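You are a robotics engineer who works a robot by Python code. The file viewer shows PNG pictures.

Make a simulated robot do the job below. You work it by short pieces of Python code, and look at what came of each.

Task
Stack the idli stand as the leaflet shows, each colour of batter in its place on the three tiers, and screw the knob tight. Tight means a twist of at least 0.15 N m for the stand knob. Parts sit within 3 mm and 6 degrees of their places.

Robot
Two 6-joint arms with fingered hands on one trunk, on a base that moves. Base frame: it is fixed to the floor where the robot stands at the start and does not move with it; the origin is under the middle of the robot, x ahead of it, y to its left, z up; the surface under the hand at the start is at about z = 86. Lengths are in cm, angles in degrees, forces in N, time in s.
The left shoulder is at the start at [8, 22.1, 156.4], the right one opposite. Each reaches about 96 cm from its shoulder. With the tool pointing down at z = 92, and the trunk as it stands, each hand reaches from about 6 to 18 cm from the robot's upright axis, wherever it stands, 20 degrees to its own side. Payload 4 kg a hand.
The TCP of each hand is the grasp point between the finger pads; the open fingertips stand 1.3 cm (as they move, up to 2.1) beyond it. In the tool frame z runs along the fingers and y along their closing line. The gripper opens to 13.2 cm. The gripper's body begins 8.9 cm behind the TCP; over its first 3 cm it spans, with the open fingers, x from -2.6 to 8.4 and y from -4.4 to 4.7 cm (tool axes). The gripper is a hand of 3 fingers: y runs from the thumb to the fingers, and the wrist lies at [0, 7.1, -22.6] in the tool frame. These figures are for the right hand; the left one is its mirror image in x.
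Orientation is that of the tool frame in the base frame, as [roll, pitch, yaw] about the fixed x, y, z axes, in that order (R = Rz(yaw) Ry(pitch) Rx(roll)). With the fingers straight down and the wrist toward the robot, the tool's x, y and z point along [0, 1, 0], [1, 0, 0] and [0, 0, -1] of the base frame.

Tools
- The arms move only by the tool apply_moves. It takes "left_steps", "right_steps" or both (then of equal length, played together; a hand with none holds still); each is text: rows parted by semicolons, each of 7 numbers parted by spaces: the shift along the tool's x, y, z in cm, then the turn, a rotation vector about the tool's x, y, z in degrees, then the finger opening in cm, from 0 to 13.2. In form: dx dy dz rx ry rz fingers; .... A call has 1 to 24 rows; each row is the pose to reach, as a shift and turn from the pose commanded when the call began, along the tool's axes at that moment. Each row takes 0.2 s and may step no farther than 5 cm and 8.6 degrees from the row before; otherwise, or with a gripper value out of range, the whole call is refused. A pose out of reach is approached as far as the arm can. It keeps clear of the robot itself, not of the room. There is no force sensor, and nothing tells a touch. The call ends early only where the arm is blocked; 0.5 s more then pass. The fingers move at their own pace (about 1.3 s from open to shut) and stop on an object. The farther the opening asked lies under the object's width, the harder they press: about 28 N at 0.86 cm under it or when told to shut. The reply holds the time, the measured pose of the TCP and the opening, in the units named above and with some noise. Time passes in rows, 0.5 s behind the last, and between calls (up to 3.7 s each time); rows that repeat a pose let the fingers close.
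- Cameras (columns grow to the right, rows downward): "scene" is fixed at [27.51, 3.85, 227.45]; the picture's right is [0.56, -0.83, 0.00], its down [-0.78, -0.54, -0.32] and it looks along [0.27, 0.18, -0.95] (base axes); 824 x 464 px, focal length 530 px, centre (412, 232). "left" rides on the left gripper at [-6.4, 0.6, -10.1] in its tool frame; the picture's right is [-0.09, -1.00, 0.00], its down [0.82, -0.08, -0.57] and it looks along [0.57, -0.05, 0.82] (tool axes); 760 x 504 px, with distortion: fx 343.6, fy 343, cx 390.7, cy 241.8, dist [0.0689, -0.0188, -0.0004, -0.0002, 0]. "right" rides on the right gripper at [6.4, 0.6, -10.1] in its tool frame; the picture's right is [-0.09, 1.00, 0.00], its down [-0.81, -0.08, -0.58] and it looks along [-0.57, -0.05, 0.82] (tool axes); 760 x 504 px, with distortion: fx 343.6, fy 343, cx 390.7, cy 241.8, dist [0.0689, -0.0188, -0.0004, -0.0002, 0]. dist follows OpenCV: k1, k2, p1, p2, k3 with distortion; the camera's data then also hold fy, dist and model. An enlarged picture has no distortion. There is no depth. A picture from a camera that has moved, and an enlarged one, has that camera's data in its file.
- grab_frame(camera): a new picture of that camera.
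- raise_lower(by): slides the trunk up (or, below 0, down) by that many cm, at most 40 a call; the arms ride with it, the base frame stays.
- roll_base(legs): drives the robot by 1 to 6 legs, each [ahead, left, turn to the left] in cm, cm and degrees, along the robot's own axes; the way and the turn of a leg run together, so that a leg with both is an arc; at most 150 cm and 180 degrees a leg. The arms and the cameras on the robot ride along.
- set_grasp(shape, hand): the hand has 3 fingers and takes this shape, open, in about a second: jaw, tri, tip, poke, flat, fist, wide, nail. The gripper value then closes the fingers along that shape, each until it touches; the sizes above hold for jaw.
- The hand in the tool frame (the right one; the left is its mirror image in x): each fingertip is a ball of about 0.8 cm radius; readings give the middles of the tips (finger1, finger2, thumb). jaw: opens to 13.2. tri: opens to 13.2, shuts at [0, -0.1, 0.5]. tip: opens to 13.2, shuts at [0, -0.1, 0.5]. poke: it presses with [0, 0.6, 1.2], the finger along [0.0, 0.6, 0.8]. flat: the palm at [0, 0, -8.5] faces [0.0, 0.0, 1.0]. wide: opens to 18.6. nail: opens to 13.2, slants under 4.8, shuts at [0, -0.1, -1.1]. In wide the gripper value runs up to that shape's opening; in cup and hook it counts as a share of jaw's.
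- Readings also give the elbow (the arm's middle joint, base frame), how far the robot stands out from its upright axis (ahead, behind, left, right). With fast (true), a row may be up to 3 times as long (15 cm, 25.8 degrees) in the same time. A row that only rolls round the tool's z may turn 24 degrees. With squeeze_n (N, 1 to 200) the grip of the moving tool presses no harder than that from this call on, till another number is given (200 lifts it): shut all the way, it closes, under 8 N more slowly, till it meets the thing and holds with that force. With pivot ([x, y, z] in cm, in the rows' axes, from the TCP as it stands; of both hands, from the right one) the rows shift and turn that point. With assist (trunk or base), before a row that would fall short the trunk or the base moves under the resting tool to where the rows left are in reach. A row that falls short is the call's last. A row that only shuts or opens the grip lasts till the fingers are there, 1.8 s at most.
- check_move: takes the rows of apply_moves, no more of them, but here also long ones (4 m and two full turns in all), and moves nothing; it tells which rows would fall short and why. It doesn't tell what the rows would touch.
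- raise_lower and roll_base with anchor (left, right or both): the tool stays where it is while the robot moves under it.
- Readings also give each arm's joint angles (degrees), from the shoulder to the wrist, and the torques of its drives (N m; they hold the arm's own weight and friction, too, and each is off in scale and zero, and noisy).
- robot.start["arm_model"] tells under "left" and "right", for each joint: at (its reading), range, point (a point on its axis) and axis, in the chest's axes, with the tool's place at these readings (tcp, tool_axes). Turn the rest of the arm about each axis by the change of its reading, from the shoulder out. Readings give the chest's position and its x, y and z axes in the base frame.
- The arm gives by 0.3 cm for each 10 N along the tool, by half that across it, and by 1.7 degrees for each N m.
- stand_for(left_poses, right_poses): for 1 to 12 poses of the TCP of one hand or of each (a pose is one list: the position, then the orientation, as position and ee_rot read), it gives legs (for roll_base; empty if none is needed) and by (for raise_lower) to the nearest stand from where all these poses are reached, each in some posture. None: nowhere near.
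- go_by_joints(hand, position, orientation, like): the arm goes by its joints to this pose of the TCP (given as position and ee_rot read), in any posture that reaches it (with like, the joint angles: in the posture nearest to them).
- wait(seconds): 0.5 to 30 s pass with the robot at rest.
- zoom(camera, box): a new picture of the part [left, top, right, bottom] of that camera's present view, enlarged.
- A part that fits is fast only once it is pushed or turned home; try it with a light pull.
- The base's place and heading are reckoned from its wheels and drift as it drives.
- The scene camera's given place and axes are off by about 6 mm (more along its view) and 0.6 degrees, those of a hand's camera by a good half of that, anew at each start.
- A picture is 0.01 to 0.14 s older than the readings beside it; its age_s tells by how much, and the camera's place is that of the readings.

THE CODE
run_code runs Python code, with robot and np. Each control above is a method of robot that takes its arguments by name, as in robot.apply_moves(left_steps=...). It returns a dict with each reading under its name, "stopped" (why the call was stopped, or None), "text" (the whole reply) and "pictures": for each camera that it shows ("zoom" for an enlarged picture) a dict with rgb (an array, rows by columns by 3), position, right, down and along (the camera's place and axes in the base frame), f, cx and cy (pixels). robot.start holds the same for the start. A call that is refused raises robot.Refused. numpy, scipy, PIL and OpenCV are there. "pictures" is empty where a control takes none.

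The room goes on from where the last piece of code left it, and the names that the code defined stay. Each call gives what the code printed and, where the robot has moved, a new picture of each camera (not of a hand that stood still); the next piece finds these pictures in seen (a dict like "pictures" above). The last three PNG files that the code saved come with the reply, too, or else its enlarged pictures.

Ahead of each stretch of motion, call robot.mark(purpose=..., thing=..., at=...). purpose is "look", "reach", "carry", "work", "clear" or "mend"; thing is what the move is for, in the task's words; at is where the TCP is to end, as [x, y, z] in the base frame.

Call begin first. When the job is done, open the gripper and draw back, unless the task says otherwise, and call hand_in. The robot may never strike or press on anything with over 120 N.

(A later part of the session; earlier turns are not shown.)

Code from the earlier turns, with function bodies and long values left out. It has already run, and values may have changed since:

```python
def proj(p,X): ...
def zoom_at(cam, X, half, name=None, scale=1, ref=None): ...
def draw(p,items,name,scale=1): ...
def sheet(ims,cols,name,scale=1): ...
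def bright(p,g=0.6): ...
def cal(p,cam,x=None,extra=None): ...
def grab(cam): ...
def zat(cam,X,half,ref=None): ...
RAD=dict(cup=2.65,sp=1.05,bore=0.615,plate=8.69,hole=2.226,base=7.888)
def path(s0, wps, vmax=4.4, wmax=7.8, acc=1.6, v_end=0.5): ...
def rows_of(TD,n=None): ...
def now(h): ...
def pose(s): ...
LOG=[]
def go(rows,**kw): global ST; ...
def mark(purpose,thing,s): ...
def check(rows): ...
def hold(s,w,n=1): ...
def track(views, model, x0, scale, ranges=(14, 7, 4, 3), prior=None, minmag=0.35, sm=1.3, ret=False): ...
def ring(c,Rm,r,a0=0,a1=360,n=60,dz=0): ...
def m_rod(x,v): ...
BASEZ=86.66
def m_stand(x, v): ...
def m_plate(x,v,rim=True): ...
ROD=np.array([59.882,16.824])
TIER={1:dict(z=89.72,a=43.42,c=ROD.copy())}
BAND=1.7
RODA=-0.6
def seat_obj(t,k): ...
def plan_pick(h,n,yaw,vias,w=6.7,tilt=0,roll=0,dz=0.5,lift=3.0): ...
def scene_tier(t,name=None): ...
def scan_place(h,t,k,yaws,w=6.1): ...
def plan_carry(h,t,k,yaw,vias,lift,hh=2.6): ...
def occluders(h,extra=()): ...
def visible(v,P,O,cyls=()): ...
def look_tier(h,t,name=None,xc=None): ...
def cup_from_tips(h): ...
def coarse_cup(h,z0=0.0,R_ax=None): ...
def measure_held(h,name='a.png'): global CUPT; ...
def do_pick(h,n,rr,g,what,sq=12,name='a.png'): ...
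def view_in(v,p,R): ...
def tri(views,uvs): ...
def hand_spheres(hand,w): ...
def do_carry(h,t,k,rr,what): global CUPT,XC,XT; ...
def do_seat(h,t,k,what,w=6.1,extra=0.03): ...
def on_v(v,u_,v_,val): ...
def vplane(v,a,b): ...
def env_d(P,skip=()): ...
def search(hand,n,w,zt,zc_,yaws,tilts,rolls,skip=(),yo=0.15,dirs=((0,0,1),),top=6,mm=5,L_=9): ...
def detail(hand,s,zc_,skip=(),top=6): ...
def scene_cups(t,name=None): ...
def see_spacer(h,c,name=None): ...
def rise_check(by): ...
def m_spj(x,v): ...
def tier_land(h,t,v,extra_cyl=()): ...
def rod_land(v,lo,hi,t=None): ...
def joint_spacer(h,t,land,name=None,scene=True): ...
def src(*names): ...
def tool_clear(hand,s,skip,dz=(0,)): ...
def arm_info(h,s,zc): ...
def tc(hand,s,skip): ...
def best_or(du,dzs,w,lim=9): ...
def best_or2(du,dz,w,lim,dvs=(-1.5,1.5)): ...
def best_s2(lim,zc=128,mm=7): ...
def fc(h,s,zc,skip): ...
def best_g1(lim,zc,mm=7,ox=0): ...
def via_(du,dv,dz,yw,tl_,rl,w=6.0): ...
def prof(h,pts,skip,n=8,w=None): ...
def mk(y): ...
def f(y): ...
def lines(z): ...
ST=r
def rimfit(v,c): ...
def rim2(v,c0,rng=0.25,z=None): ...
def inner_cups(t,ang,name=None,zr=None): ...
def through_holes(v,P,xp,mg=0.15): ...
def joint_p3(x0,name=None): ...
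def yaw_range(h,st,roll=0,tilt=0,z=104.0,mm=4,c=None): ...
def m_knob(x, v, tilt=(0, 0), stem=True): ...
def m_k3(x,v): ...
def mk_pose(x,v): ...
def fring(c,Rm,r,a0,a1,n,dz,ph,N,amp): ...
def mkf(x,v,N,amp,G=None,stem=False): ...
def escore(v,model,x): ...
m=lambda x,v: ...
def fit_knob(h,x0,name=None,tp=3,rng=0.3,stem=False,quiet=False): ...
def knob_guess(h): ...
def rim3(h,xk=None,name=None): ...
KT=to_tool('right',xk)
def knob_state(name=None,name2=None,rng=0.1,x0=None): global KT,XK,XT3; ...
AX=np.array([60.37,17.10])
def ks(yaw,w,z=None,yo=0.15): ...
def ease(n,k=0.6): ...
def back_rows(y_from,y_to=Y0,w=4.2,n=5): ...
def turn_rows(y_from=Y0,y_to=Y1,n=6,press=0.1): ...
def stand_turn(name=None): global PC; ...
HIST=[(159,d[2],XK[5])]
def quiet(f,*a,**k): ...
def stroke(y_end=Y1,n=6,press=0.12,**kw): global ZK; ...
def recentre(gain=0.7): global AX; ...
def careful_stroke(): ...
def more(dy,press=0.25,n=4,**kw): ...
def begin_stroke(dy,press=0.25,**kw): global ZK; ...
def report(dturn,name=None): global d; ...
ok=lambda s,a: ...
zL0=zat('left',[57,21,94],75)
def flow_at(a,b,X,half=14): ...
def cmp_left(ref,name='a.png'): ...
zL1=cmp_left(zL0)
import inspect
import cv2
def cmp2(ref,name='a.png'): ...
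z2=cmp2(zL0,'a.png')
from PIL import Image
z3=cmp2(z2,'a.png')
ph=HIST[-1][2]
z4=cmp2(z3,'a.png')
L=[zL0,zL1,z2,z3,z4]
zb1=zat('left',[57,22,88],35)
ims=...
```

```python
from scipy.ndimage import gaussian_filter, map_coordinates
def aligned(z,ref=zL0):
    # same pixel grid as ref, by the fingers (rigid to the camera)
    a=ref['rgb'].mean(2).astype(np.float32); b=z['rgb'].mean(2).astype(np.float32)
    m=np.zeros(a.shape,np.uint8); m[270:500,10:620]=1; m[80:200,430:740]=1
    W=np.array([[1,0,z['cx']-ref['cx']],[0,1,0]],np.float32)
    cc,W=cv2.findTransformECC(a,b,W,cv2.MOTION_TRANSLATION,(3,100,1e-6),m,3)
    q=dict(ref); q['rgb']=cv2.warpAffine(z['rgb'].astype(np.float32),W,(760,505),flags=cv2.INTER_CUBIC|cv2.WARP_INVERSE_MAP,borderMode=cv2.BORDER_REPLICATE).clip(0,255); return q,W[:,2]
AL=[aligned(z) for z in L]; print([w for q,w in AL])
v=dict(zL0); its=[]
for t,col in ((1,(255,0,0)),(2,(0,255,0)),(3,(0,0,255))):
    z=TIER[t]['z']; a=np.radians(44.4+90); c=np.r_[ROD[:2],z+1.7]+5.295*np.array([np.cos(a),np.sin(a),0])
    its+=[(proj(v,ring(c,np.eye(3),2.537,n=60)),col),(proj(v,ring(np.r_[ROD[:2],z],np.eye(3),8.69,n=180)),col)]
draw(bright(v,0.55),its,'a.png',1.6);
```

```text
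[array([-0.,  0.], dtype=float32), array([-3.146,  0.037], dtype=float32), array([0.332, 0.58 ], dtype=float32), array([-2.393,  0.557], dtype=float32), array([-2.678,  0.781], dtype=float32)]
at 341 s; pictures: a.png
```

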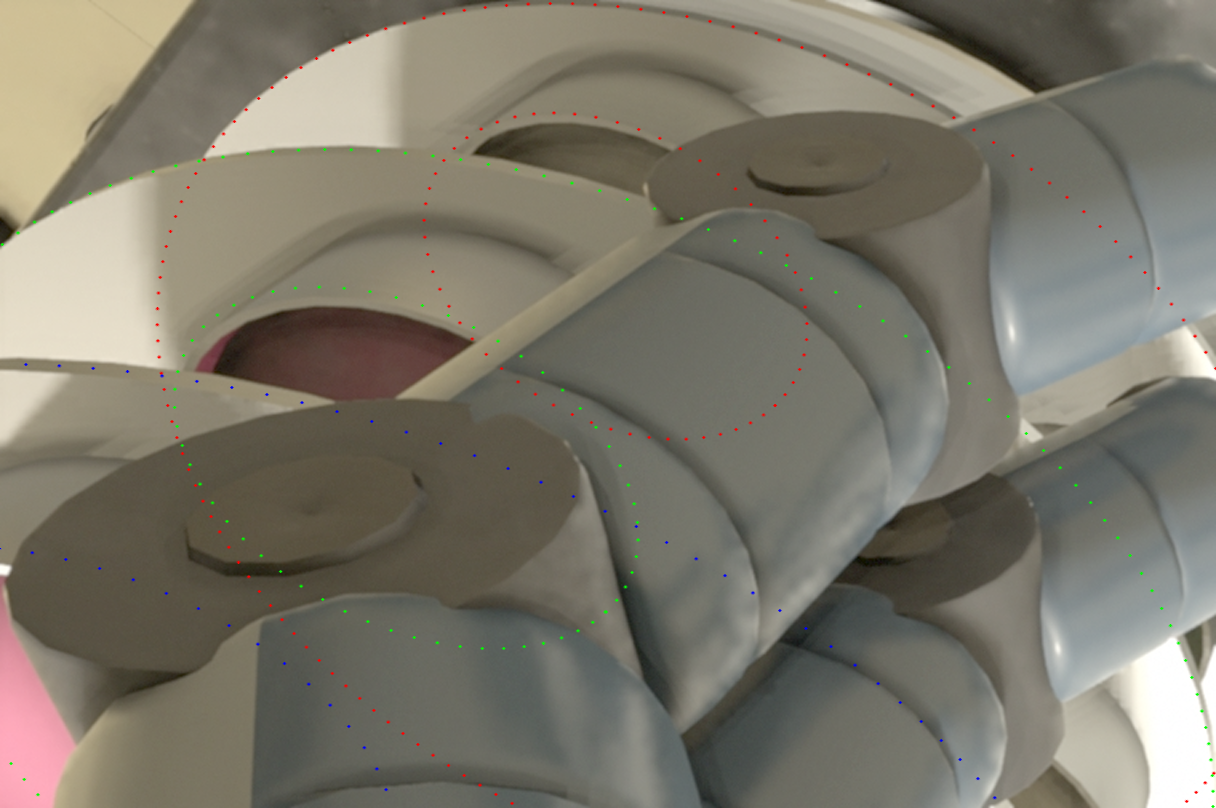

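```python
def edge_off(v,P,sg,rg=6,sm=0.9):
    g=gaussian_filter(v['rgb'].astype(float).mean(2),sm); uv=proj(v,P); t=np.gradient(uv,axis=0); t/=np.linalg.norm(t,axis=1)[:,None]; n=np.c_[t[:,1],-t[:,0]]
    s=np.arange(-rg,rg+.01,0.25); Q=uv[:,None,:]+s[None,:,None]*n[:,None,:]
    val=np.mean([map_coordinates(g,[Q[...,1]+k*t[:,1:2],Q[...,0]+k*t[:,0:1]],order=3,mode='nearest') for k in (-1.5,0,1.5)],0)
    d=np.gradient(val,axis=1)*4*sg; i=np.clip(d.argmax(1),1,len(s)-2); r=np.arange(len(P)); den=d[r,i-1]-2*d[r,i]+d[r,i+1]
    return s[i]+0.25*np.clip(0.5*(d[r,i-1]-d[r,i+1])/np.where(den==0,1,den),-1,1), d[r,i], uv
def view(z):
    q=dict(zL0); q['rgb']=z['rgb']; q['cx']=z['cx']; q['cy']=z['cy']; return q
for z in L:
    v=view(z); out=[]
    for t,(a0,a1) in ((1,(95,160)),(2,(90,165))):
        zz_=TIER[t]['z']+1.7
        def m(x,v):
            a=np.radians(x[0]); c=np.r_[ROD[:2],zz_]+x[1]*np.array([np.cos(a),np.sin(a),0]); P=ring(c,np.eye(3),2.537,a0,a1,80); return [(P,0,1)]
        uv=proj(v,m([134.4,5.295],v)[0][0]); 
        if z is L[0]: print(t,uv[0],uv[-1])
    break
for zt,R_ in ((89.72,8.69),(94.7,8.69),(99.68,8.69)):
    for a in range(60,200,10): print(zt,a,proj(v,ring(np.r_[ROD[:2],zt],np.eye(3),R_,a,a,1)).round(0),end='; ')
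    print()
print(globals().get('ZT'),globals().get('TOP'),globals().get('BASE'))
```

```text
1 [441.984 103.531] [308.005  76.624]
2 [328.712 224.59 ] [145.182 190.414]
89.72 60 [785. 282.]; 89.72 70 [761. 232.]; 89.72 80 [725. 182.]; 89.72 90 [680. 134.]; 89.72 100 [624.  91.]; 89.72 110 [560.  54.]; 89.72 120 [491.  26.]; 89.72 130 [420.   8.]; 89.72 140 [349.   2.]; 89.72 150 [282.   7.]; 89.72 160 [223.  24.]; 89.72 170 [174.  51.]; 89.72 180 [136.  87.]; 89.72 190 [111. 130.]; 
94.7 60 [737. 403.]; 94.7 70 [707. 349.]; 94.7 80 [664. 294.]; 94.7 90 [608. 242.]; 94.7 100 [541. 193.]; 94.7 110 [464. 152.]; 94.7 120 [380. 121.]; 94.7 130 [294. 100.]; 94.7 140 [209.  93.]; 94.7 150 [130.  99.]; 94.7 160 [ 61. 118.]; 94.7 170 [  5. 149.]; 94.7 180 [-35. 189.]; 94.7 190 [-60. 237.]; 
99.68 60 [671. 571.]; 99.68 70 [633. 512.]; 99.68 80 [578. 453.]; 99.68 90 [507. 395.]; 99.68 100 [421. 341.]; 99.68 110 [323. 295.]; 99.68 120 [217. 259.]; 99.68 130 [109. 236.]; 99.68 140 [  3. 227.]; 99.68 150 [-93. 234.]; 99.68 160 [-175.  256.]; 99.68 170 [-239.  291.]; 99.68 180 [-282.  336.]; 99.68 190 [-304.  389.]; 
None None None
at 341 s; pictures: none, as the robot has not moved
```

```python
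res=[]
for i,z in enumerate(L):
    v=view(z); out=[]; its=[]
    for t,(a0,a1),x0 in ((1,(108,165),[133.5,5.1]),(2,(104,178),[131-0.6*i,5.1])):
        zz_=TIER[t]['z']+1.7
        def m(x,v):
            a=np.radians(x[0]); c=np.r_[ROD[:2],zz_]+x[1]*np.array([np.cos(a),np.sin(a),0]); return [(ring(c,np.eye(3),2.537,a0,a1,80),1,1)]
        best=None
        for sg in (1,-1):
            mm=lambda x,v:[(m(x,v)[0][0],sg,1)]
            x,info=track([v],mm,x0,[1,.1],ranges=(12,6,3,2),minmag=0.8,sm=1.0)
            o,mag,_=edge_off(v,mm(x,v)[0][0],sg,2)
            if best is None or mag.mean()>best[0]: best=(mag.mean(),x,info)
        out+=[best[1][0],best[1][1],best[2]['rms']]; its.append((proj(v,m(best[1],v)[0][0])[::2],(255,0,0)))
    res.append(out); print(np.round(out,3))
draw(bright(v,0.55),its,'a.png',1.6)
# base edge: column-wise sub-pixel position
import matplotlib; matplotlib.use('Agg'); import matplotlib.pyplot as plt
fig,ax=plt.subplots(3,1,figsize=(12,10))
for i,z in enumerate(L):
    v=view(z)
    for j,(zt,R_,a0,a1,rg) in enumerate(((89.72,8.69,143,178,7),(94.7,8.69,150,168,7))):
        P=ring(np.r_[ROD[:2],zt],np.eye(3),R_,a0,a1,200); A=np.linspace(a0,a1,200)
        o1,m1,_=edge_off(v,P,1,rg); o2,m2,_=edge_off(v,P,-1,rg); o=o1 if m1.mean()>m2.mean() else o2
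        ax[j].plot(A,o+0*i,label=str(i))
    g=gaussian_filter(z['rgb'].astype(float).mean(2),0.8); xs=np.arange(560,640); ys=[]
    for x in xs:
        xx=x+z['cx']-zL0['cx']; y0=(x-540)*0.52+4; yy=np.arange(y0-12,y0+12,0.25); val=map_coordinates(g,[yy.clip(0),np.full(len(yy),xx)],order=3); dd=-np.gradient(val); k=dd.argmax(); w=np.clip(dd-0.5*dd[k],0,None); ys.append((w*yy).sum()/w.sum())
    ys=np.array(ys); 
    if i==0: pf=np.polyfit(xs,ys,1)
    ax[2].plot(xs,ys-np.polyval(pf,xs))
ax[0].legend(); [a.grid() for a in ax]; fig.savefig('b.png')
```

```text
[133.826   5.162   0.108 134.048   5.062   0.202]
[133.421   5.161   0.133 133.298   5.061   0.208]
[132.664   5.139   0.136 130.992   5.039   0.174]
[131.996   5.138   0.123 129.739   5.043   0.172]
[131.725   5.145   0.168 129.02    5.053   0.158]
Traceback (most recent call last):
  File "code208", line 18, in <module>
    import matplotlib; matplotlib.use('Agg'); import matplotlib.pyplot as plt
    ^^^^^^^^^^^^^^^^^
ModuleNotFoundError: No module named 'matplotlib'
at 341 s; pictures: a.png
```

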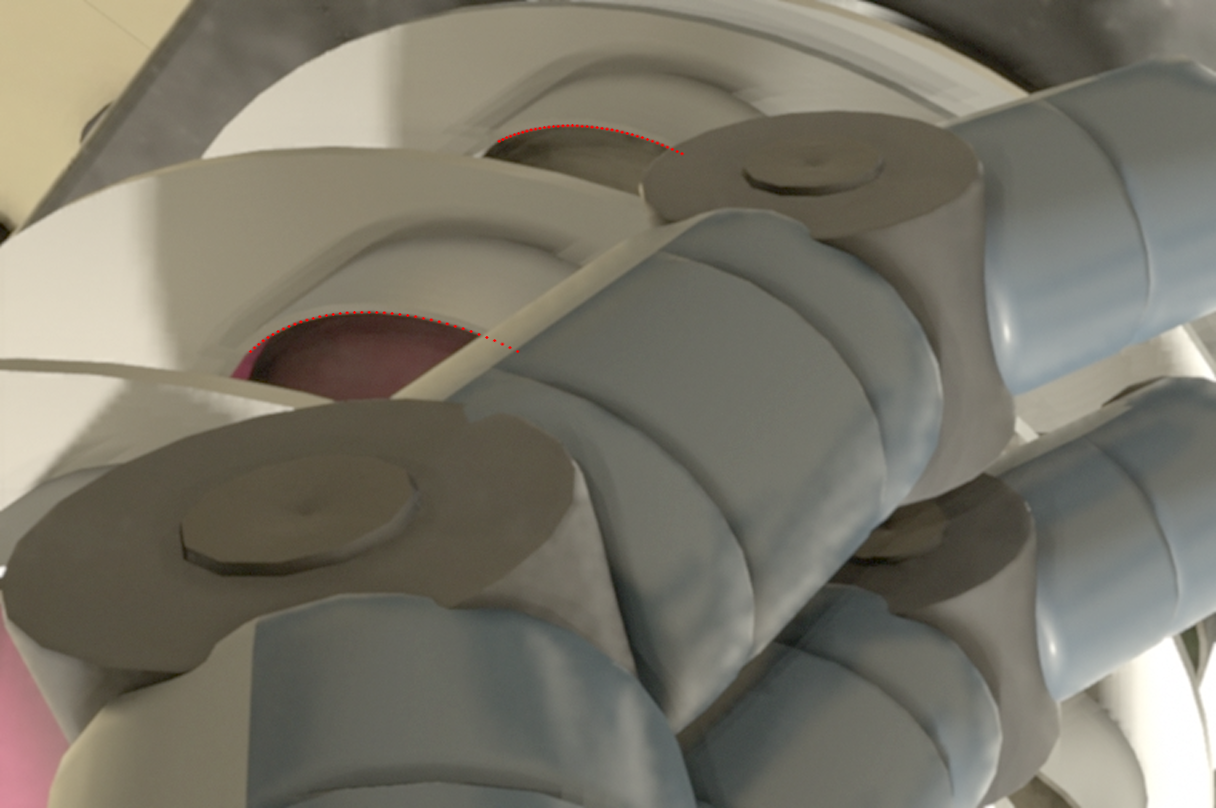

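```python
def bgshift(z,box,ref=zL0):
    a=ref['rgb'].mean(2).astype(np.float32); b=z['rgb'].mean(2).astype(np.float32)
    m=np.zeros(a.shape,np.uint8); 
    for (l,t,r,bt) in box: m[t:bt,l:r]=1
    W=np.array([[1,0,z['cx']-ref['cx']],[0,1,0]],np.float32)
    cc,W=cv2.findTransformECC(np.sqrt(a),np.sqrt(b),W,cv2.MOTION_TRANSLATION,(3,100,1e-6),m,3); return W[:,2]-[z['cx']-ref['cx'],0],cc
for z in L: print(bgshift(z,[(70,4,190,40),(30,50,120,85)]),bgshift(z,[(660,4,750,35)]))
# tier 3 by the right camera
def cups3(name=None):
    v=cal(grab('right'),'right'); X=XT3; out={}; its=[]
    for k,a0 in (('A',0),('B',270),('D',90),('C',180)):
        def m(x,v):
            a=np.radians(x[0]); c=np.r_[X[:2],X[2]+1.7]+x[1]*np.array([np.cos(a),np.sin(a),0]); return [(ring(c,np.eye(3),2.537,n=120),SG,1)]
        its.append((proj(v,m([39+a0,5.295],v)[0][0])[::2],(255,0,0)))
    draw(v,its,name,1.6)
SG=1; cups3('a.png'); print(XT3)
```

```text
(array([-0.,  0.]), 1.0000000117468921) (array([-0., -0.]), 1.000000016712506)
(array([ 0.704, -0.32 ]), 0.9985144924861352) (array([-0.048,  0.441]), 0.999295286082467)
(array([-0.132, -0.291]), 0.9987869157907293) (array([-2.21 ,  2.401]), 0.9985161712432095)
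(array([ 1.484, -0.638]), 0.9953726327186547) (array([0.147, 0.878]), 0.999253350651547)
(array([ 2.013, -0.978]), 0.9947998719328686) (array([-0.305,  1.862]), 0.996069699595403)
[59.782 16.76  99.696  0.031 -0.197]
at 341 s; pictures: a.png
```

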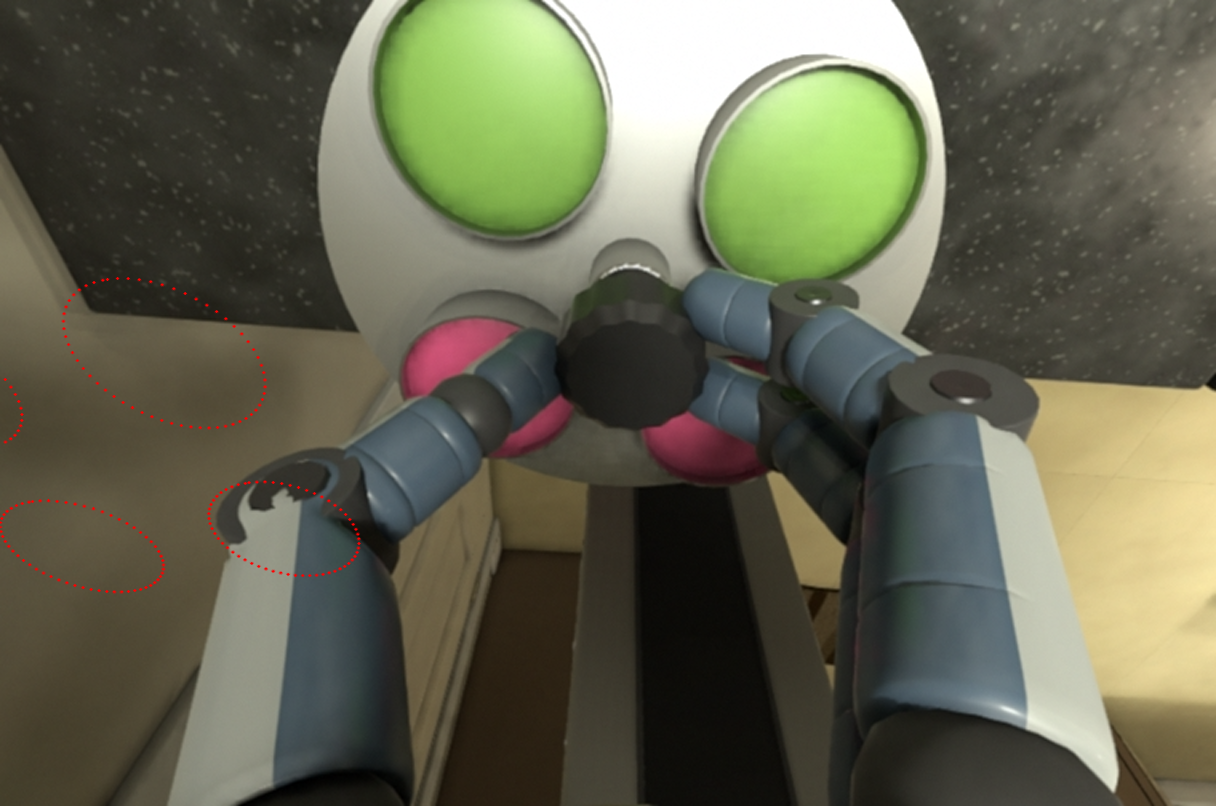

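```python
def cups3(name=None,ang=39,keys='AB'):
    v=grab('right'); X=XT3; out={}; its=[]
    for k in keys:
        a0={'A':0,'B':270,'D':90,'C':180}[k]; best=None
        for sg in (1,-1):
            def m(x,v):
                a=np.radians(x[0]); c=np.r_[X[:2],X[2]+1.7]+x[1]*np.array([np.cos(a),np.sin(a),0]); return [(ring(c,np.eye(3),x[2],n=160),sg,1)]
            x,info=track([v],m,[ang+a0,5.295,2.537],[1,.1,.1],ranges=(8,5,3,2),minmag=1.5,sm=0.9,prior=[5,.5,.05])
            print(k,sg,(x-[a0,0,0]).round(2),round(info['rms'],2),info['n'])
            its.append((proj(v,m(x,v)[0][0])[::3],(255,0,0) if sg>0 else (0,0,255)))
    draw(v,its,name,1.6)
cups3('a.png')
for k in ('HOLE','SQ','RODW','PLATE','SPACER'): print(k,globals().get(k))
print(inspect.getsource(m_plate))
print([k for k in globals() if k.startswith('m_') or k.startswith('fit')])
```

```text
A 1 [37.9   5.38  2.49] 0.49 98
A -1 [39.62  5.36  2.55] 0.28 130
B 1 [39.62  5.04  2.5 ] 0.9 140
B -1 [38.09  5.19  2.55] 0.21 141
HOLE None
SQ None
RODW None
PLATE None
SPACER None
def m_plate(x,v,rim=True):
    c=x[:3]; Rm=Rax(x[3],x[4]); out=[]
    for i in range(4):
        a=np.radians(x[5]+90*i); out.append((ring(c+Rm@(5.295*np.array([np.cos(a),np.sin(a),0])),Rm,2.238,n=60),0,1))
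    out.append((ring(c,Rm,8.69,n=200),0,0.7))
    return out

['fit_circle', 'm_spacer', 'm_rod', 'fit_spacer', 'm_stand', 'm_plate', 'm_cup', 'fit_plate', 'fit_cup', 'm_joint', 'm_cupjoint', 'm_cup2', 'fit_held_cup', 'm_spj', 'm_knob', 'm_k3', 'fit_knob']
at 341 s; pictures: a.png
```

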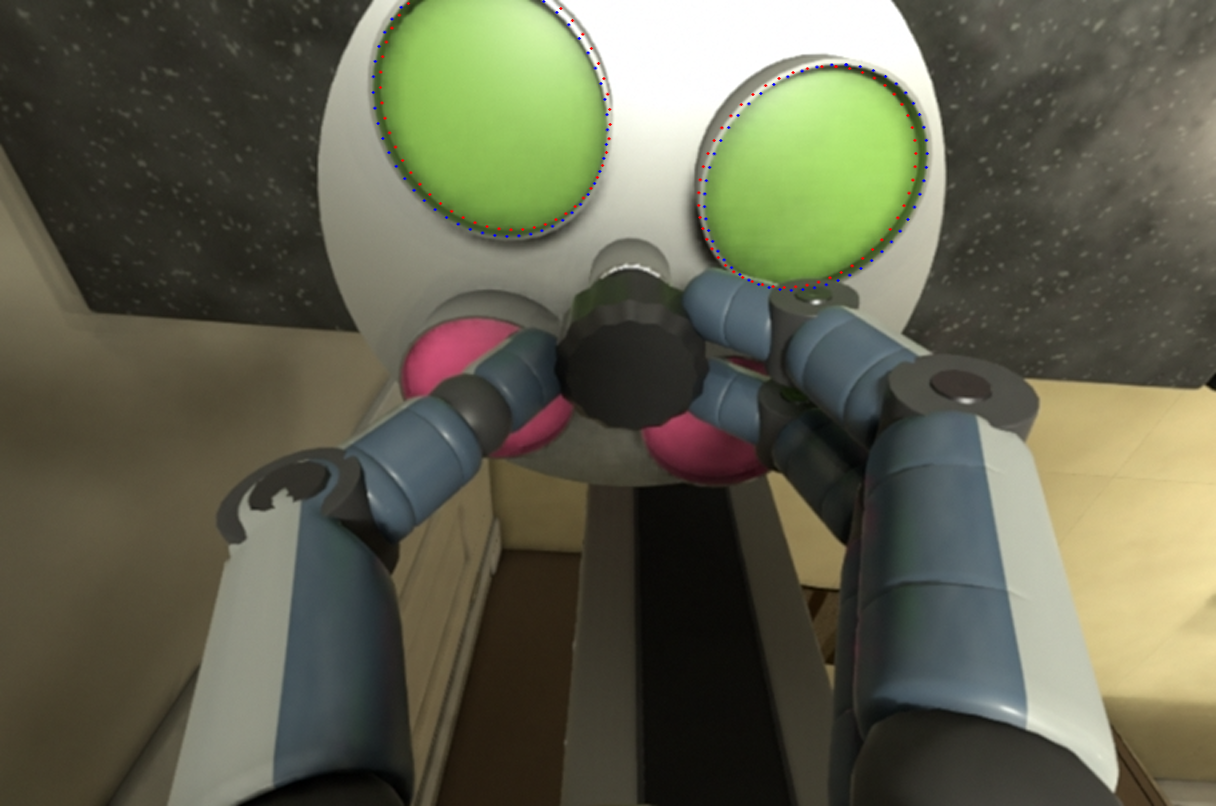

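```python
TQ=[(1567,0.31),(1597,0.30),(1613,0.36)]
ph=HIST[-1][2]
s,a=more(42,press=0.3,n=4)
print('knob phase',XK[5], LOG[-1][2].round(2),LOG[-1][3].round(2),ST['right_fingertips'])
def low_tiers(z=None,x0=[[131.7,5.14],[129,5.05]]):
    z=zat('left',[57,21,94],75) if z is None else z
    v=view(z); sh=(bgshift(z,[(70,4,190,40),(30,50,120,85)])[0]+bgshift(z,[(660,4,750,35)])[0])/2; v['cx']+=sh[0]; out=[]
    for t,(a0,a1),xx in ((1,(108,165),x0[0]),(2,(104,178),x0[1])):
        zz_=TIER[t]['z']+1.7; best=None
        for sg in (1,-1):
            def m(x,v):
                a=np.radians(x[0]); c=np.r_[ROD[:2],zz_]+x[1]*np.array([np.cos(a),np.sin(a),0]); return [(ring(c,np.eye(3),2.537,a0,a1,80),sg,1)]
            x,info=track([v],m,xx,[1,.1],ranges=(14,6,3,2),minmag=0.8,sm=1.0); o,mag,_=edge_off(v,m(x,v)[0][0],sg,2)
            if best is None or mag.mean()>best[0]: best=(mag.mean(),x,info)
        out+=[best[1][0]-90,best[1][1],best[2]['rms']]
    print('T1,T2',np.round(out,2),'sway',sh.round(1)); return z
for z in L: low_tiers(z,[[132.7,5.14],[131.5,5.05]])
z5=low_tiers(); cups3(None,38)
```

```text
t 342.6 total 1655 height 1.957 lag 2.1 stand -7.58 moved [-0.03 -0.05] in tool [ 0.05  0.16 -0.7 ] torques [-1.38, 8.74, -0.54, 8.55, -0.22, 0.04, 0.44] grip 2.85
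knob phase 11.230484325400825 [-0.41 -0.3   0.01] [ 0.11 -0.07  0.36] [[1.23, 2.15, 0.48], [-1.21, 2.15, 0.47], [-0.04, -2.05, 0.29]]
T1,T2 [43.83  5.16  0.11 44.05  5.06  0.2 ] sway [-0.  0.]
T1,T2 [43.5   5.16  0.13 43.36  5.06  0.21] sway [0.3 0.1]
T1,T2 [42.39  5.14  0.14 40.76  5.04  0.17] sway [-1.2  1.1]
T1,T2 [42.19  5.14  0.12 39.9   5.04  0.17] sway [0.8 0.1]
T1,T2 [41.93  5.14  0.17 39.19  5.05  0.16] sway [0.9 0.4]
T1,T2 [41.71  5.14  0.12 38.62  5.04  0.16] sway [-0.5  0.9]
A 1 [38.02  5.2   2.46] 0.9 140
A -1 [39.32  5.4   2.55] 0.39 163
B 1 [36.55  5.16  2.54] 0.44 82
B -1 [38.1   5.17  2.55] 0.25 112
at 343 s; pictures: scene, right, 1673_zoom.png, 1681_zoom.png, 1683_zoom.png
```

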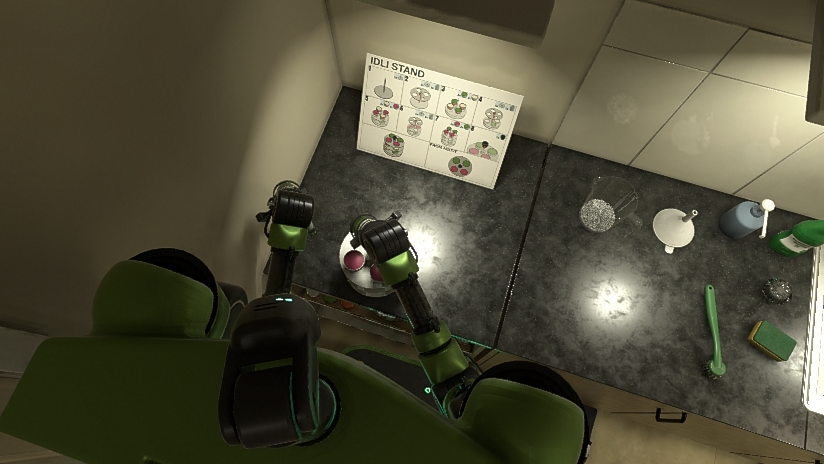

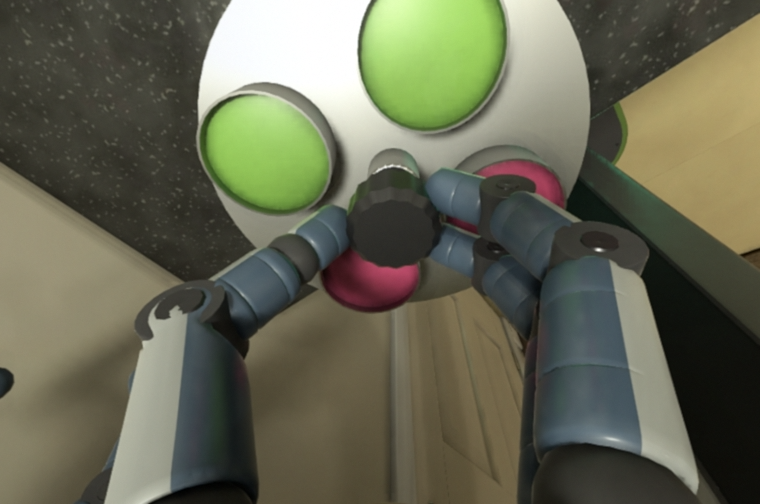

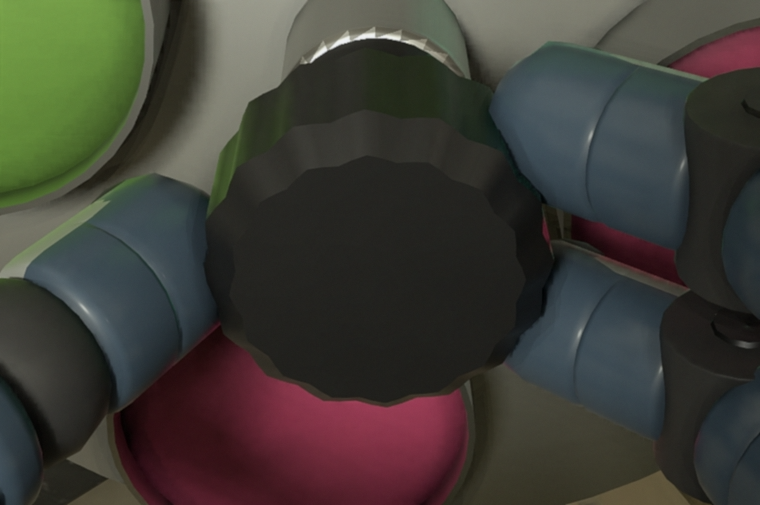

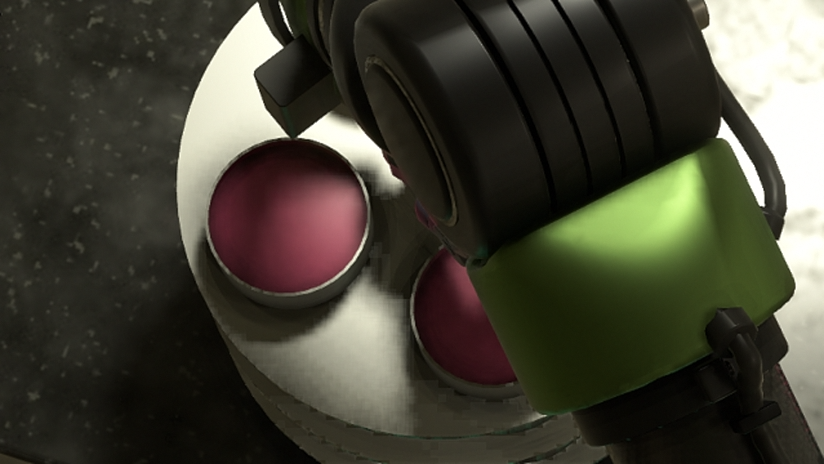

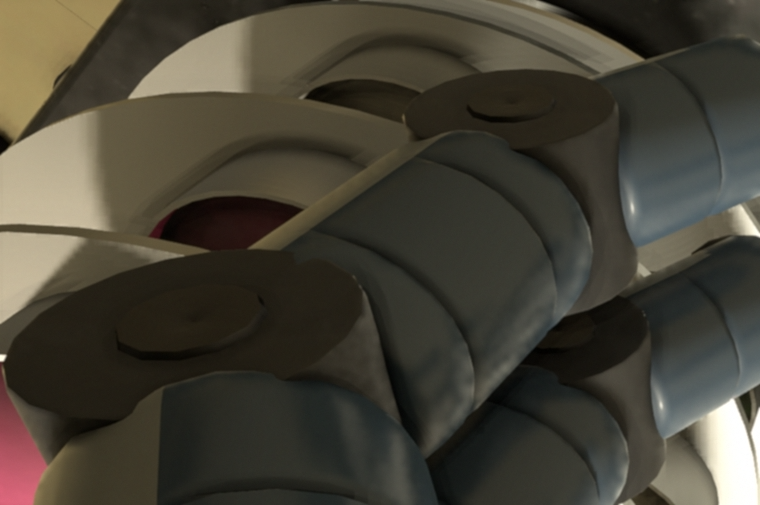

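```python
ph=XK[5]; T_loaded=ST['right_joint torques']; er0=LOG[-1][3].copy()
s0=now('right'); rr=hold(s0,4.6); mark('clear','knob',rr[-1]); r=quiet(go,{'right':rr})
print(ST['t'],'loaded',T_loaded,'free',ST['right_joint torques'],'yaw err',er0.round(2),LOG[-1][3].round(2),LOG[-1][2].round(2),ST['right_grip_width'])
d=knob_state('a.png',None,0.4); print('phase change',(XK[5]-ph+11.25)%22.5-11.25); stand_turn(); z6=low_tiers()
```

```text
343.8 loaded [-1.38, 8.74, -0.54, 8.55, -0.22, 0.04, 0.44] free [-1.52, 12.11, -0.16, 9.06, 0.09, 0.42, 0.24] yaw err [ 0.11 -0.07  0.36] [ 0.02 -0.06 -0.11] [-0.53 -0.49 -0.09] 4.66
knob [ 59.857  16.653 105.039  -0.027   0.064  12.191] rms 0.36 327 in tool (array([ 0.021,  0.017, -0.773]), array([ 0.001, -0.002, -1.   ])) phase in tool 0.3 sd [0.   0.   0.01 0.08 0.07 0.12]
plate [59.863 16.634 99.603  0.025 -0.195] shift [-0.007 -0.167 -0.078] sd [0.008 0.008 0.009] 240
bottom - stud axis [-0.022 -0.002] over plate 1.947 | torques [-1.52, 12.11, -0.16, 9.06, 0.09, 0.42, 0.24] q [-44.8, 1.0, 0.0, 109.5, 7.9, -71.1, 168.3]
phase change 0.960330753624163
stand turned {'D': (-6.99, 0.11, 100), 'C': (-6.97, 0.09, 47)} centre moved [-0.027 -0.04 ]
T1,T2 [41.76  5.18  0.12 38.72  5.08  0.22] sway [-0.3  3.7]
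at 344 s; pictures: scene, right, a.png
```

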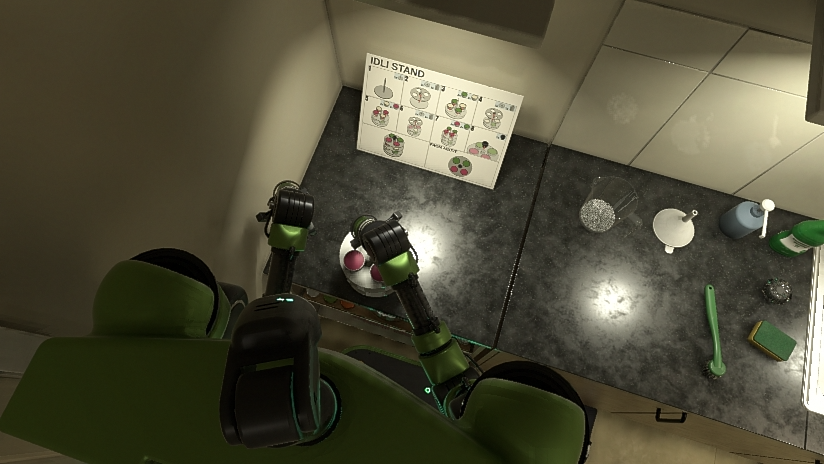

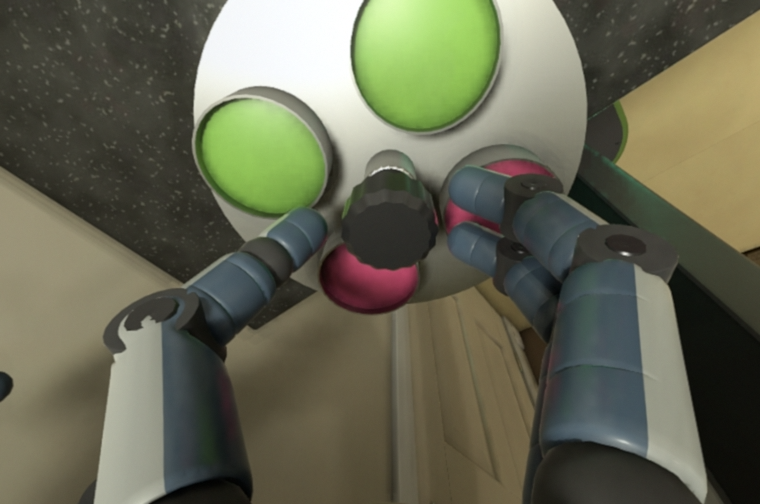

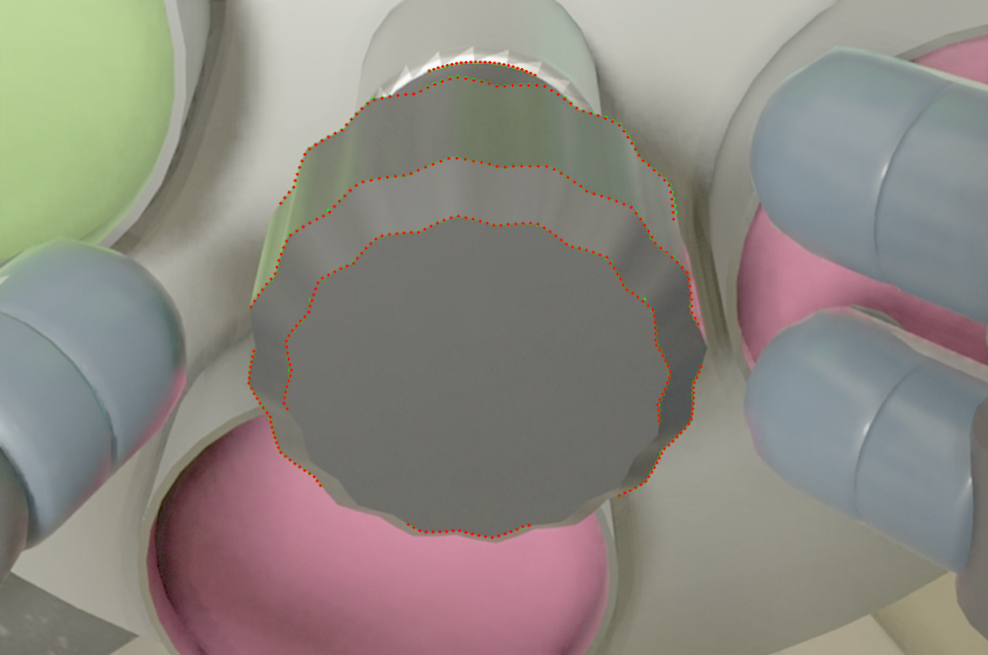

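```python
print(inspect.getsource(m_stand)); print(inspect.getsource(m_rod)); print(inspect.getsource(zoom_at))
zb2=zat('left',[56.5,24.5,87.5],42)
Image.fromarray(cv2.resize(bright(zb2,0.55)['rgb'],None,fx=2,fy=2,interpolation=cv2.INTER_CUBIC)).save('a.png')
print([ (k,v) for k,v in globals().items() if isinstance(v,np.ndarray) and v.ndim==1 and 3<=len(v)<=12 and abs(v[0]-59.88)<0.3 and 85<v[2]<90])
```

```text
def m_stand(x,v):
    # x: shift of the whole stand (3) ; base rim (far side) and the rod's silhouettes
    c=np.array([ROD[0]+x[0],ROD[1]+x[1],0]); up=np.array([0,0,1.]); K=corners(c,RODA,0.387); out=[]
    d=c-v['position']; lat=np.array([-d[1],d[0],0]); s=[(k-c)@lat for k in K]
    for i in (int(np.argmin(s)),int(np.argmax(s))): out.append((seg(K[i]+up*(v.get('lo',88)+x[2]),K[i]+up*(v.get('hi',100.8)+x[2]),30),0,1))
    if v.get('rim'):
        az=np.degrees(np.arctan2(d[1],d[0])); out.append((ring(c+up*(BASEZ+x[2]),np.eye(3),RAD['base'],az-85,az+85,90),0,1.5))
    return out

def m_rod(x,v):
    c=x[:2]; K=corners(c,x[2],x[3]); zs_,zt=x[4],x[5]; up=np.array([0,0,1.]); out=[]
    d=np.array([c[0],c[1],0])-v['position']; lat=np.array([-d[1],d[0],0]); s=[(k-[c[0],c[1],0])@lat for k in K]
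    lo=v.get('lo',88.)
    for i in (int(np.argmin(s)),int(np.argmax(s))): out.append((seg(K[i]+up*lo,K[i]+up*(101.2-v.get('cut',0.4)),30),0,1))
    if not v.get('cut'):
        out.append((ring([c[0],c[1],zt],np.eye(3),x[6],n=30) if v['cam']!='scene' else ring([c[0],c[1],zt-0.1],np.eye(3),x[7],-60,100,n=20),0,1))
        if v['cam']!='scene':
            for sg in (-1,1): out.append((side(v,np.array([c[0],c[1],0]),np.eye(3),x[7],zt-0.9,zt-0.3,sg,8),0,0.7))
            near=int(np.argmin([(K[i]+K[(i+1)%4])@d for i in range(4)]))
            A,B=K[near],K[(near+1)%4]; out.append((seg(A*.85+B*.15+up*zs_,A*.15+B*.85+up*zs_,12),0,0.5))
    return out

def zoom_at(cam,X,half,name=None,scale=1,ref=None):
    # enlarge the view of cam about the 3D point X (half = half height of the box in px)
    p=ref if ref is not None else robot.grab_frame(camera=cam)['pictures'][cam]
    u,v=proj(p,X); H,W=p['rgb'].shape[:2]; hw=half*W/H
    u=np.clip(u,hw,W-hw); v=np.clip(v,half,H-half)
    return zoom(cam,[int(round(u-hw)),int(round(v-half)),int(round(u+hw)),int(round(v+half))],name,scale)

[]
at 344 s; pictures: a.png
```

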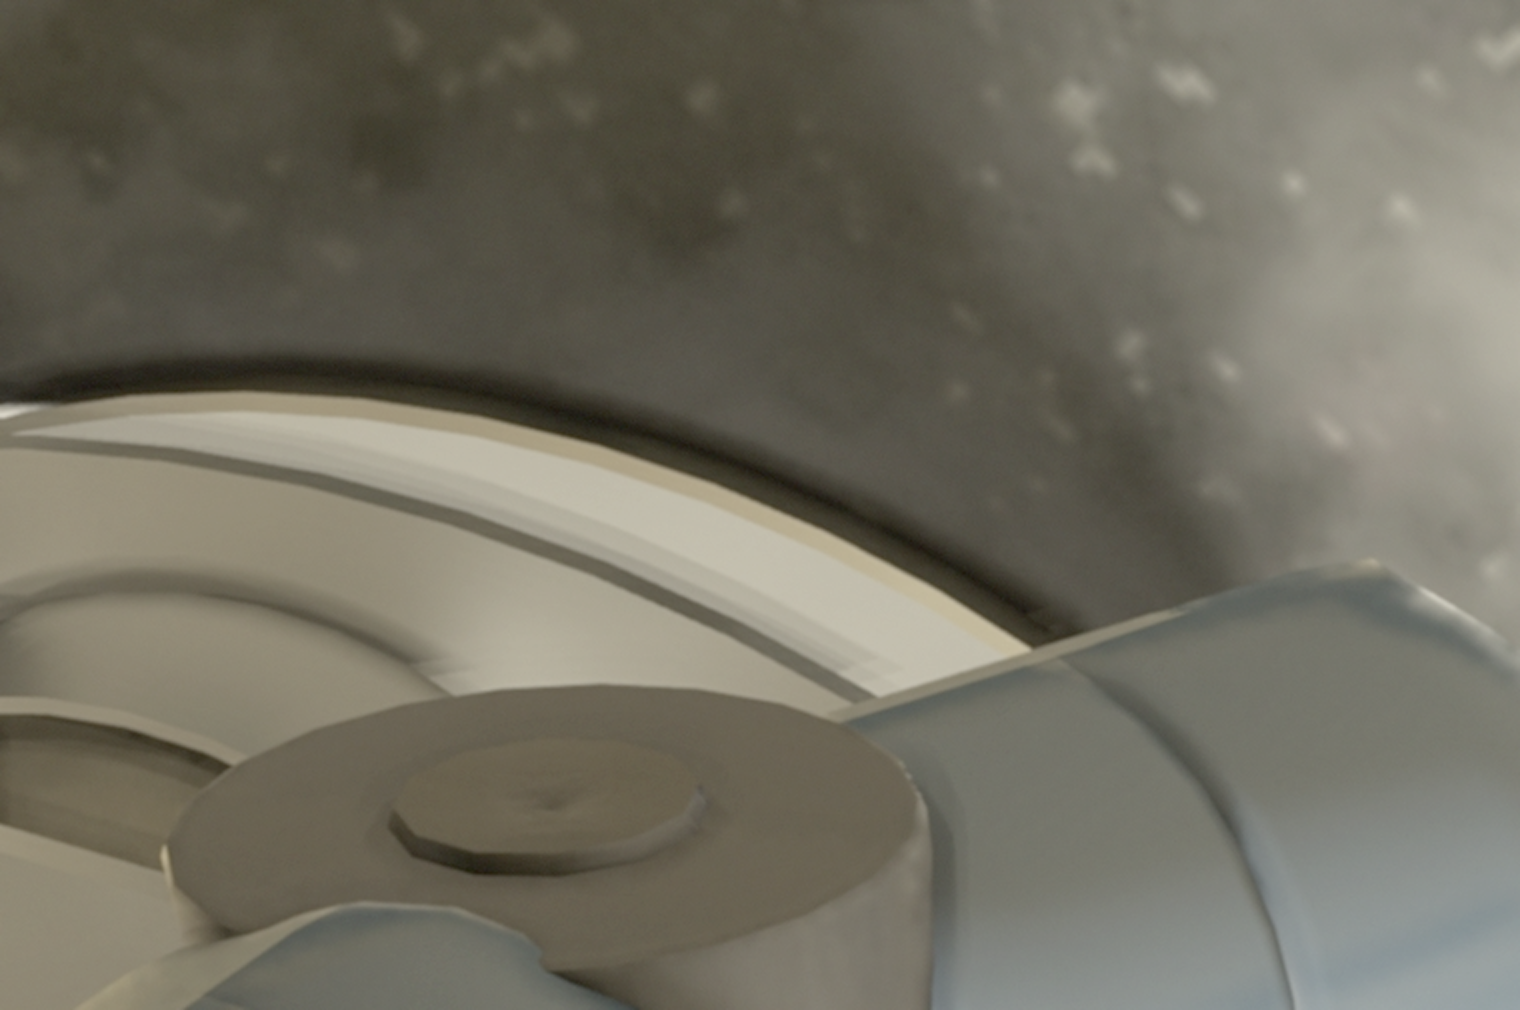

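```python
print(BASEZ,RAD,RODA)
def facets(v,zt,R_,a0,a1,sg=None,rg=14,Ns=(40,48,56,60,64,72,96),pr=True):
    A=np.linspace(a0,a1,240); c=np.r_[ROD[:2],zt]; P=ring(c,np.eye(3),R_,a0,a1,240); best=None
    for s_ in ((1,-1) if sg is None else (sg,)):
        o,m,uv=edge_off(v,P,s_,rg,1.0)
        if best is None or np.median(m)>best[0]: best=(np.median(m),o,m,uv,s_)
    _,o,m,uv,s_=best; t=np.gradient(uv,axis=0); t/=np.linalg.norm(t,axis=1)[:,None]; n=np.c_[t[:,1],-t[:,0]]; q=uv+o[:,None]*n
    D=np.outer((q[:,0]-v['cx'])/v['f'],v['right'])+np.outer((q[:,1]-v['cy'])/v['f'],v['down'])+np.array(v['along']); X=np.array(v['position'])+D*((zt-v['position'][2])/D[:,2])[:,None]
    r=np.hypot(*(X[:,:2]-ROD[:2]).T); th=np.degrees(np.arctan2(X[:,1]-ROD[1],X[:,0]-ROD[0]))%360
    out=[]
    for N in Ns:
        p=360/N; bb=(9,)
        for ph in np.arange(0,p,0.05):
            f=R_*(np.cos(np.radians(p/2))/np.cos(np.radians((th-ph)%p-p/2))-1); res=r-f; pf=np.polyfit(th-th.mean(),res,2); e=res-np.polyval(pf,th-th.mean()); sc=np.mean(np.minimum(np.abs(e),0.02))
            if sc<bb[0]: bb=(sc,ph)
        out.append((N,round(bb[0],4),round(bb[1],2)))
    if pr: print('sg',s_,'r',r.mean().round(3),out)
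    return q,out
for a in range(90,150,5): print(a,proj(zb2,ring(np.r_[ROD[:2],BASEZ],np.eye(3),RAD['base'],a,a,1)).round(0),proj(zb2,ring(np.r_[ROD[:2],89.72],np.eye(3),8.69,a,a,1)).round(0))
```

```text
86.66 {'cup': np.float64(2.6439249050981375), 'sp': np.float64(1.0466369162180118), 'bore': np.float64(0.615), 'plate': np.float64(8.686698709761544), 'hole': np.float64(2.2411533126380676), 'base': np.float64(7.88771016652501)} -0.6
90 [601. 398.] [577. 457.]
95 [562. 365.] [529. 417.]
100 [520. 334.] [478. 380.]
105 [475. 306.] [423. 345.]
110 [428. 280.] [365. 314.]
115 [379. 257.] [304. 287.]
120 [329. 239.] [242. 264.]
125 [277. 224.] [178. 246.]
130 [226. 213.] [114. 232.]
135 [174. 206.] [ 50. 224.]
140 [123. 203.] [-12. 221.]
145 [ 74. 205.] [-73. 223.]
at 344 s; pictures: none, as the robot has not moved
```

```python
its=[]
for sg in (1,-1):
    q,o=facets(zb2,BASEZ,7.888,102,141,sg,rg=9); its.append((q[::4],(255,0,0) if sg>0 else (0,0,255)))
    q,o=facets(zb2,89.72,8.69,105,136,sg,rg=9); its.append((q[::4],(255,0,0) if sg>0 else (0,0,255)))
draw(bright(zb2,0.55),its,'a.png',2);
```

```text
sg 1 r 7.983 [(40, np.float64(0.0057), np.float64(7.05)), (48, np.float64(0.0044), np.float64(7.4)), (56, np.float64(0.0034), np.float64(0.85)), (60, np.float64(0.0019), np.float64(3.0)), (64, np.float64(0.0004), np.float64(4.85)), (72, np.float64(0.0028), np.float64(2.65)), (96, np.float64(0.0026), np.float64(0.6))]
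sg 1 r 8.638 [(40, np.float64(0.0065), np.float64(3.55)), (48, np.float64(0.0045), np.float64(5.5)), (56, np.float64(0.0031), np.float64(6.05)), (60, np.float64(0.0016), np.float64(1.5)), (64, np.float64(0.0006), np.float64(3.2)), (72, np.float64(0.0026), np.float64(1.4)), (96, np.float64(0.0026), np.float64(1.7))]
sg -1 r 7.871 [(40, np.float64(0.0149), np.float64(2.45)), (48, np.float64(0.0153), np.float64(0.1)), (56, np.float64(0.0156), np.float64(1.7)), (60, np.float64(0.0157), np.float64(3.3)), (64, np.float64(0.0155), np.float64(3.55)), (72, np.float64(0.0156), np.float64(1.1)), (96, np.float64(0.0157), np.float64(0.3))]
sg -1 r 8.759 [(40, np.float64(0.0066), np.float64(6.5)), (48, np.float64(0.0045), np.float64(4.2)), (56, np.float64(0.0033), np.float64(5.35)), (60, np.float64(0.0019), np.float64(0.85)), (64, np.float64(0.0005), np.float64(2.6)), (72, np.float64(0.0024), np.float64(0.85)), (96, np.float64(0.0026), np.float64(1.05))]
at 344 s; pictures: a.png
```

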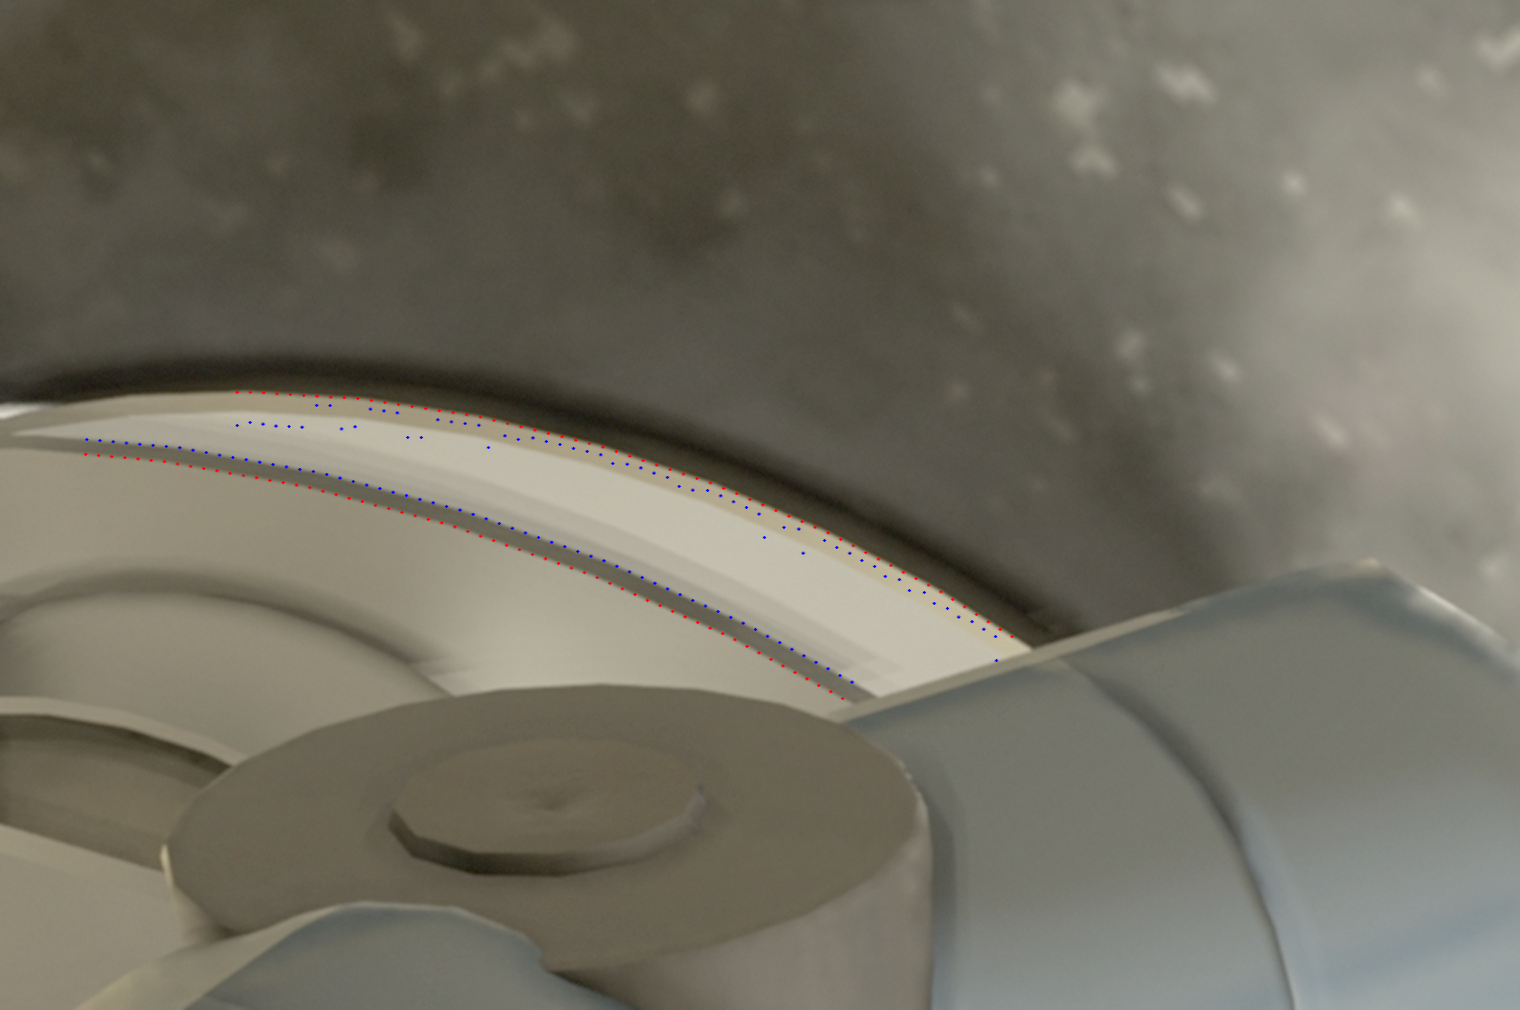

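```python
zP=now('right')[2]-((KT[0][2]+3.49+1.947)-1.3); print('touch z',zP, now('right'))
YG=38.5+45-180
def ps(yaw,z,w=13.2,roll=-0.4):
    s=ks(yaw,w,z,yo=0.08); s[5]=roll; return s
def cupgap(s,ang):
    p,R=pose(s); p=p+(np.r_[ROD[:2],99.68]-np.r_[AX,zP-1.3]); S,lab=hand_spheres('right',s[6]); P=S[:,:3]@R.T+p; out=[]
    for k in range(4):
        a=np.radians(ang+90*k); c=ROD[:2]+5.295*np.array([np.cos(a),np.sin(a)])
        dr=np.hypot(*(P[:,:2]-c).T)-2.66; dz=P[:,2]-101.4; out.append((np.hypot(dr.clip(0),dz.clip(0))-S[:,3]).min())
    dr=np.hypot(*(P[:,:2]-ROD[:2]).T)-1.72; dz=P[:,2]-105.12
    return round(min(out),2), round((np.hypot(dr.clip(0),dz.clip(0))-S[:,3]).min(),2)
s0=now('right'); s0[6]=4.6
rr=rows_of(path(s0,[(ps(YG-4,103.9,13.2),3,0.8),(ps(YG,102.6),1.5,0.5),(ps(YG,zP+0.25),1.0,0)]))
for s in rr: print(s.round(2),cupgap(s,38.5))
print(cupgap(ps(YG,zP),38.5)); check({'right':rr})
```

```text
touch z 100.9918230040591 [  60.38    17.167  104.356 -123.       0.       0.       4.6  ]
[  60.37   17.16  104.31 -120.56    0.     -0.04    5.53] (np.float64(1.62), np.float64(1.11))
[  60.36   17.15  104.21 -115.89    0.     -0.13    7.32] (np.float64(1.52), np.float64(1.98))
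[  60.34   17.14  104.11 -110.86    0.     -0.22    9.24] (np.float64(1.42), np.float64(2.71))
[  60.33   17.13  104.01 -105.84    0.     -0.31   11.16] (np.float64(1.36), np.float64(3.17))
[  60.31   17.12  103.87 -101.03    0.     -0.39   12.95] (np.float64(1.57), np.float64(3.47))
[ 60.31  17.12 103.11 -98.07   0.    -0.4   13.2 ] (np.float64(1.24), np.float64(3.19))
[ 60.31  17.12 102.11 -96.5    0.    -0.4   13.2 ] (np.float64(0.9), np.float64(2.77))
[ 60.31  17.12 101.24 -96.5    0.    -0.4   13.2 ] (np.float64(0.54), np.float64(2.44))
(np.float64(0.46), np.float64(2.31))
every row is in reach
right fingertips at the last pose, as now bent (base frame): [[54.2, 30.2, 100.6], [51.8, 29.9, 100.6], [51.9, 36.2, 100.7]]
at 344 s; pictures: scene
```

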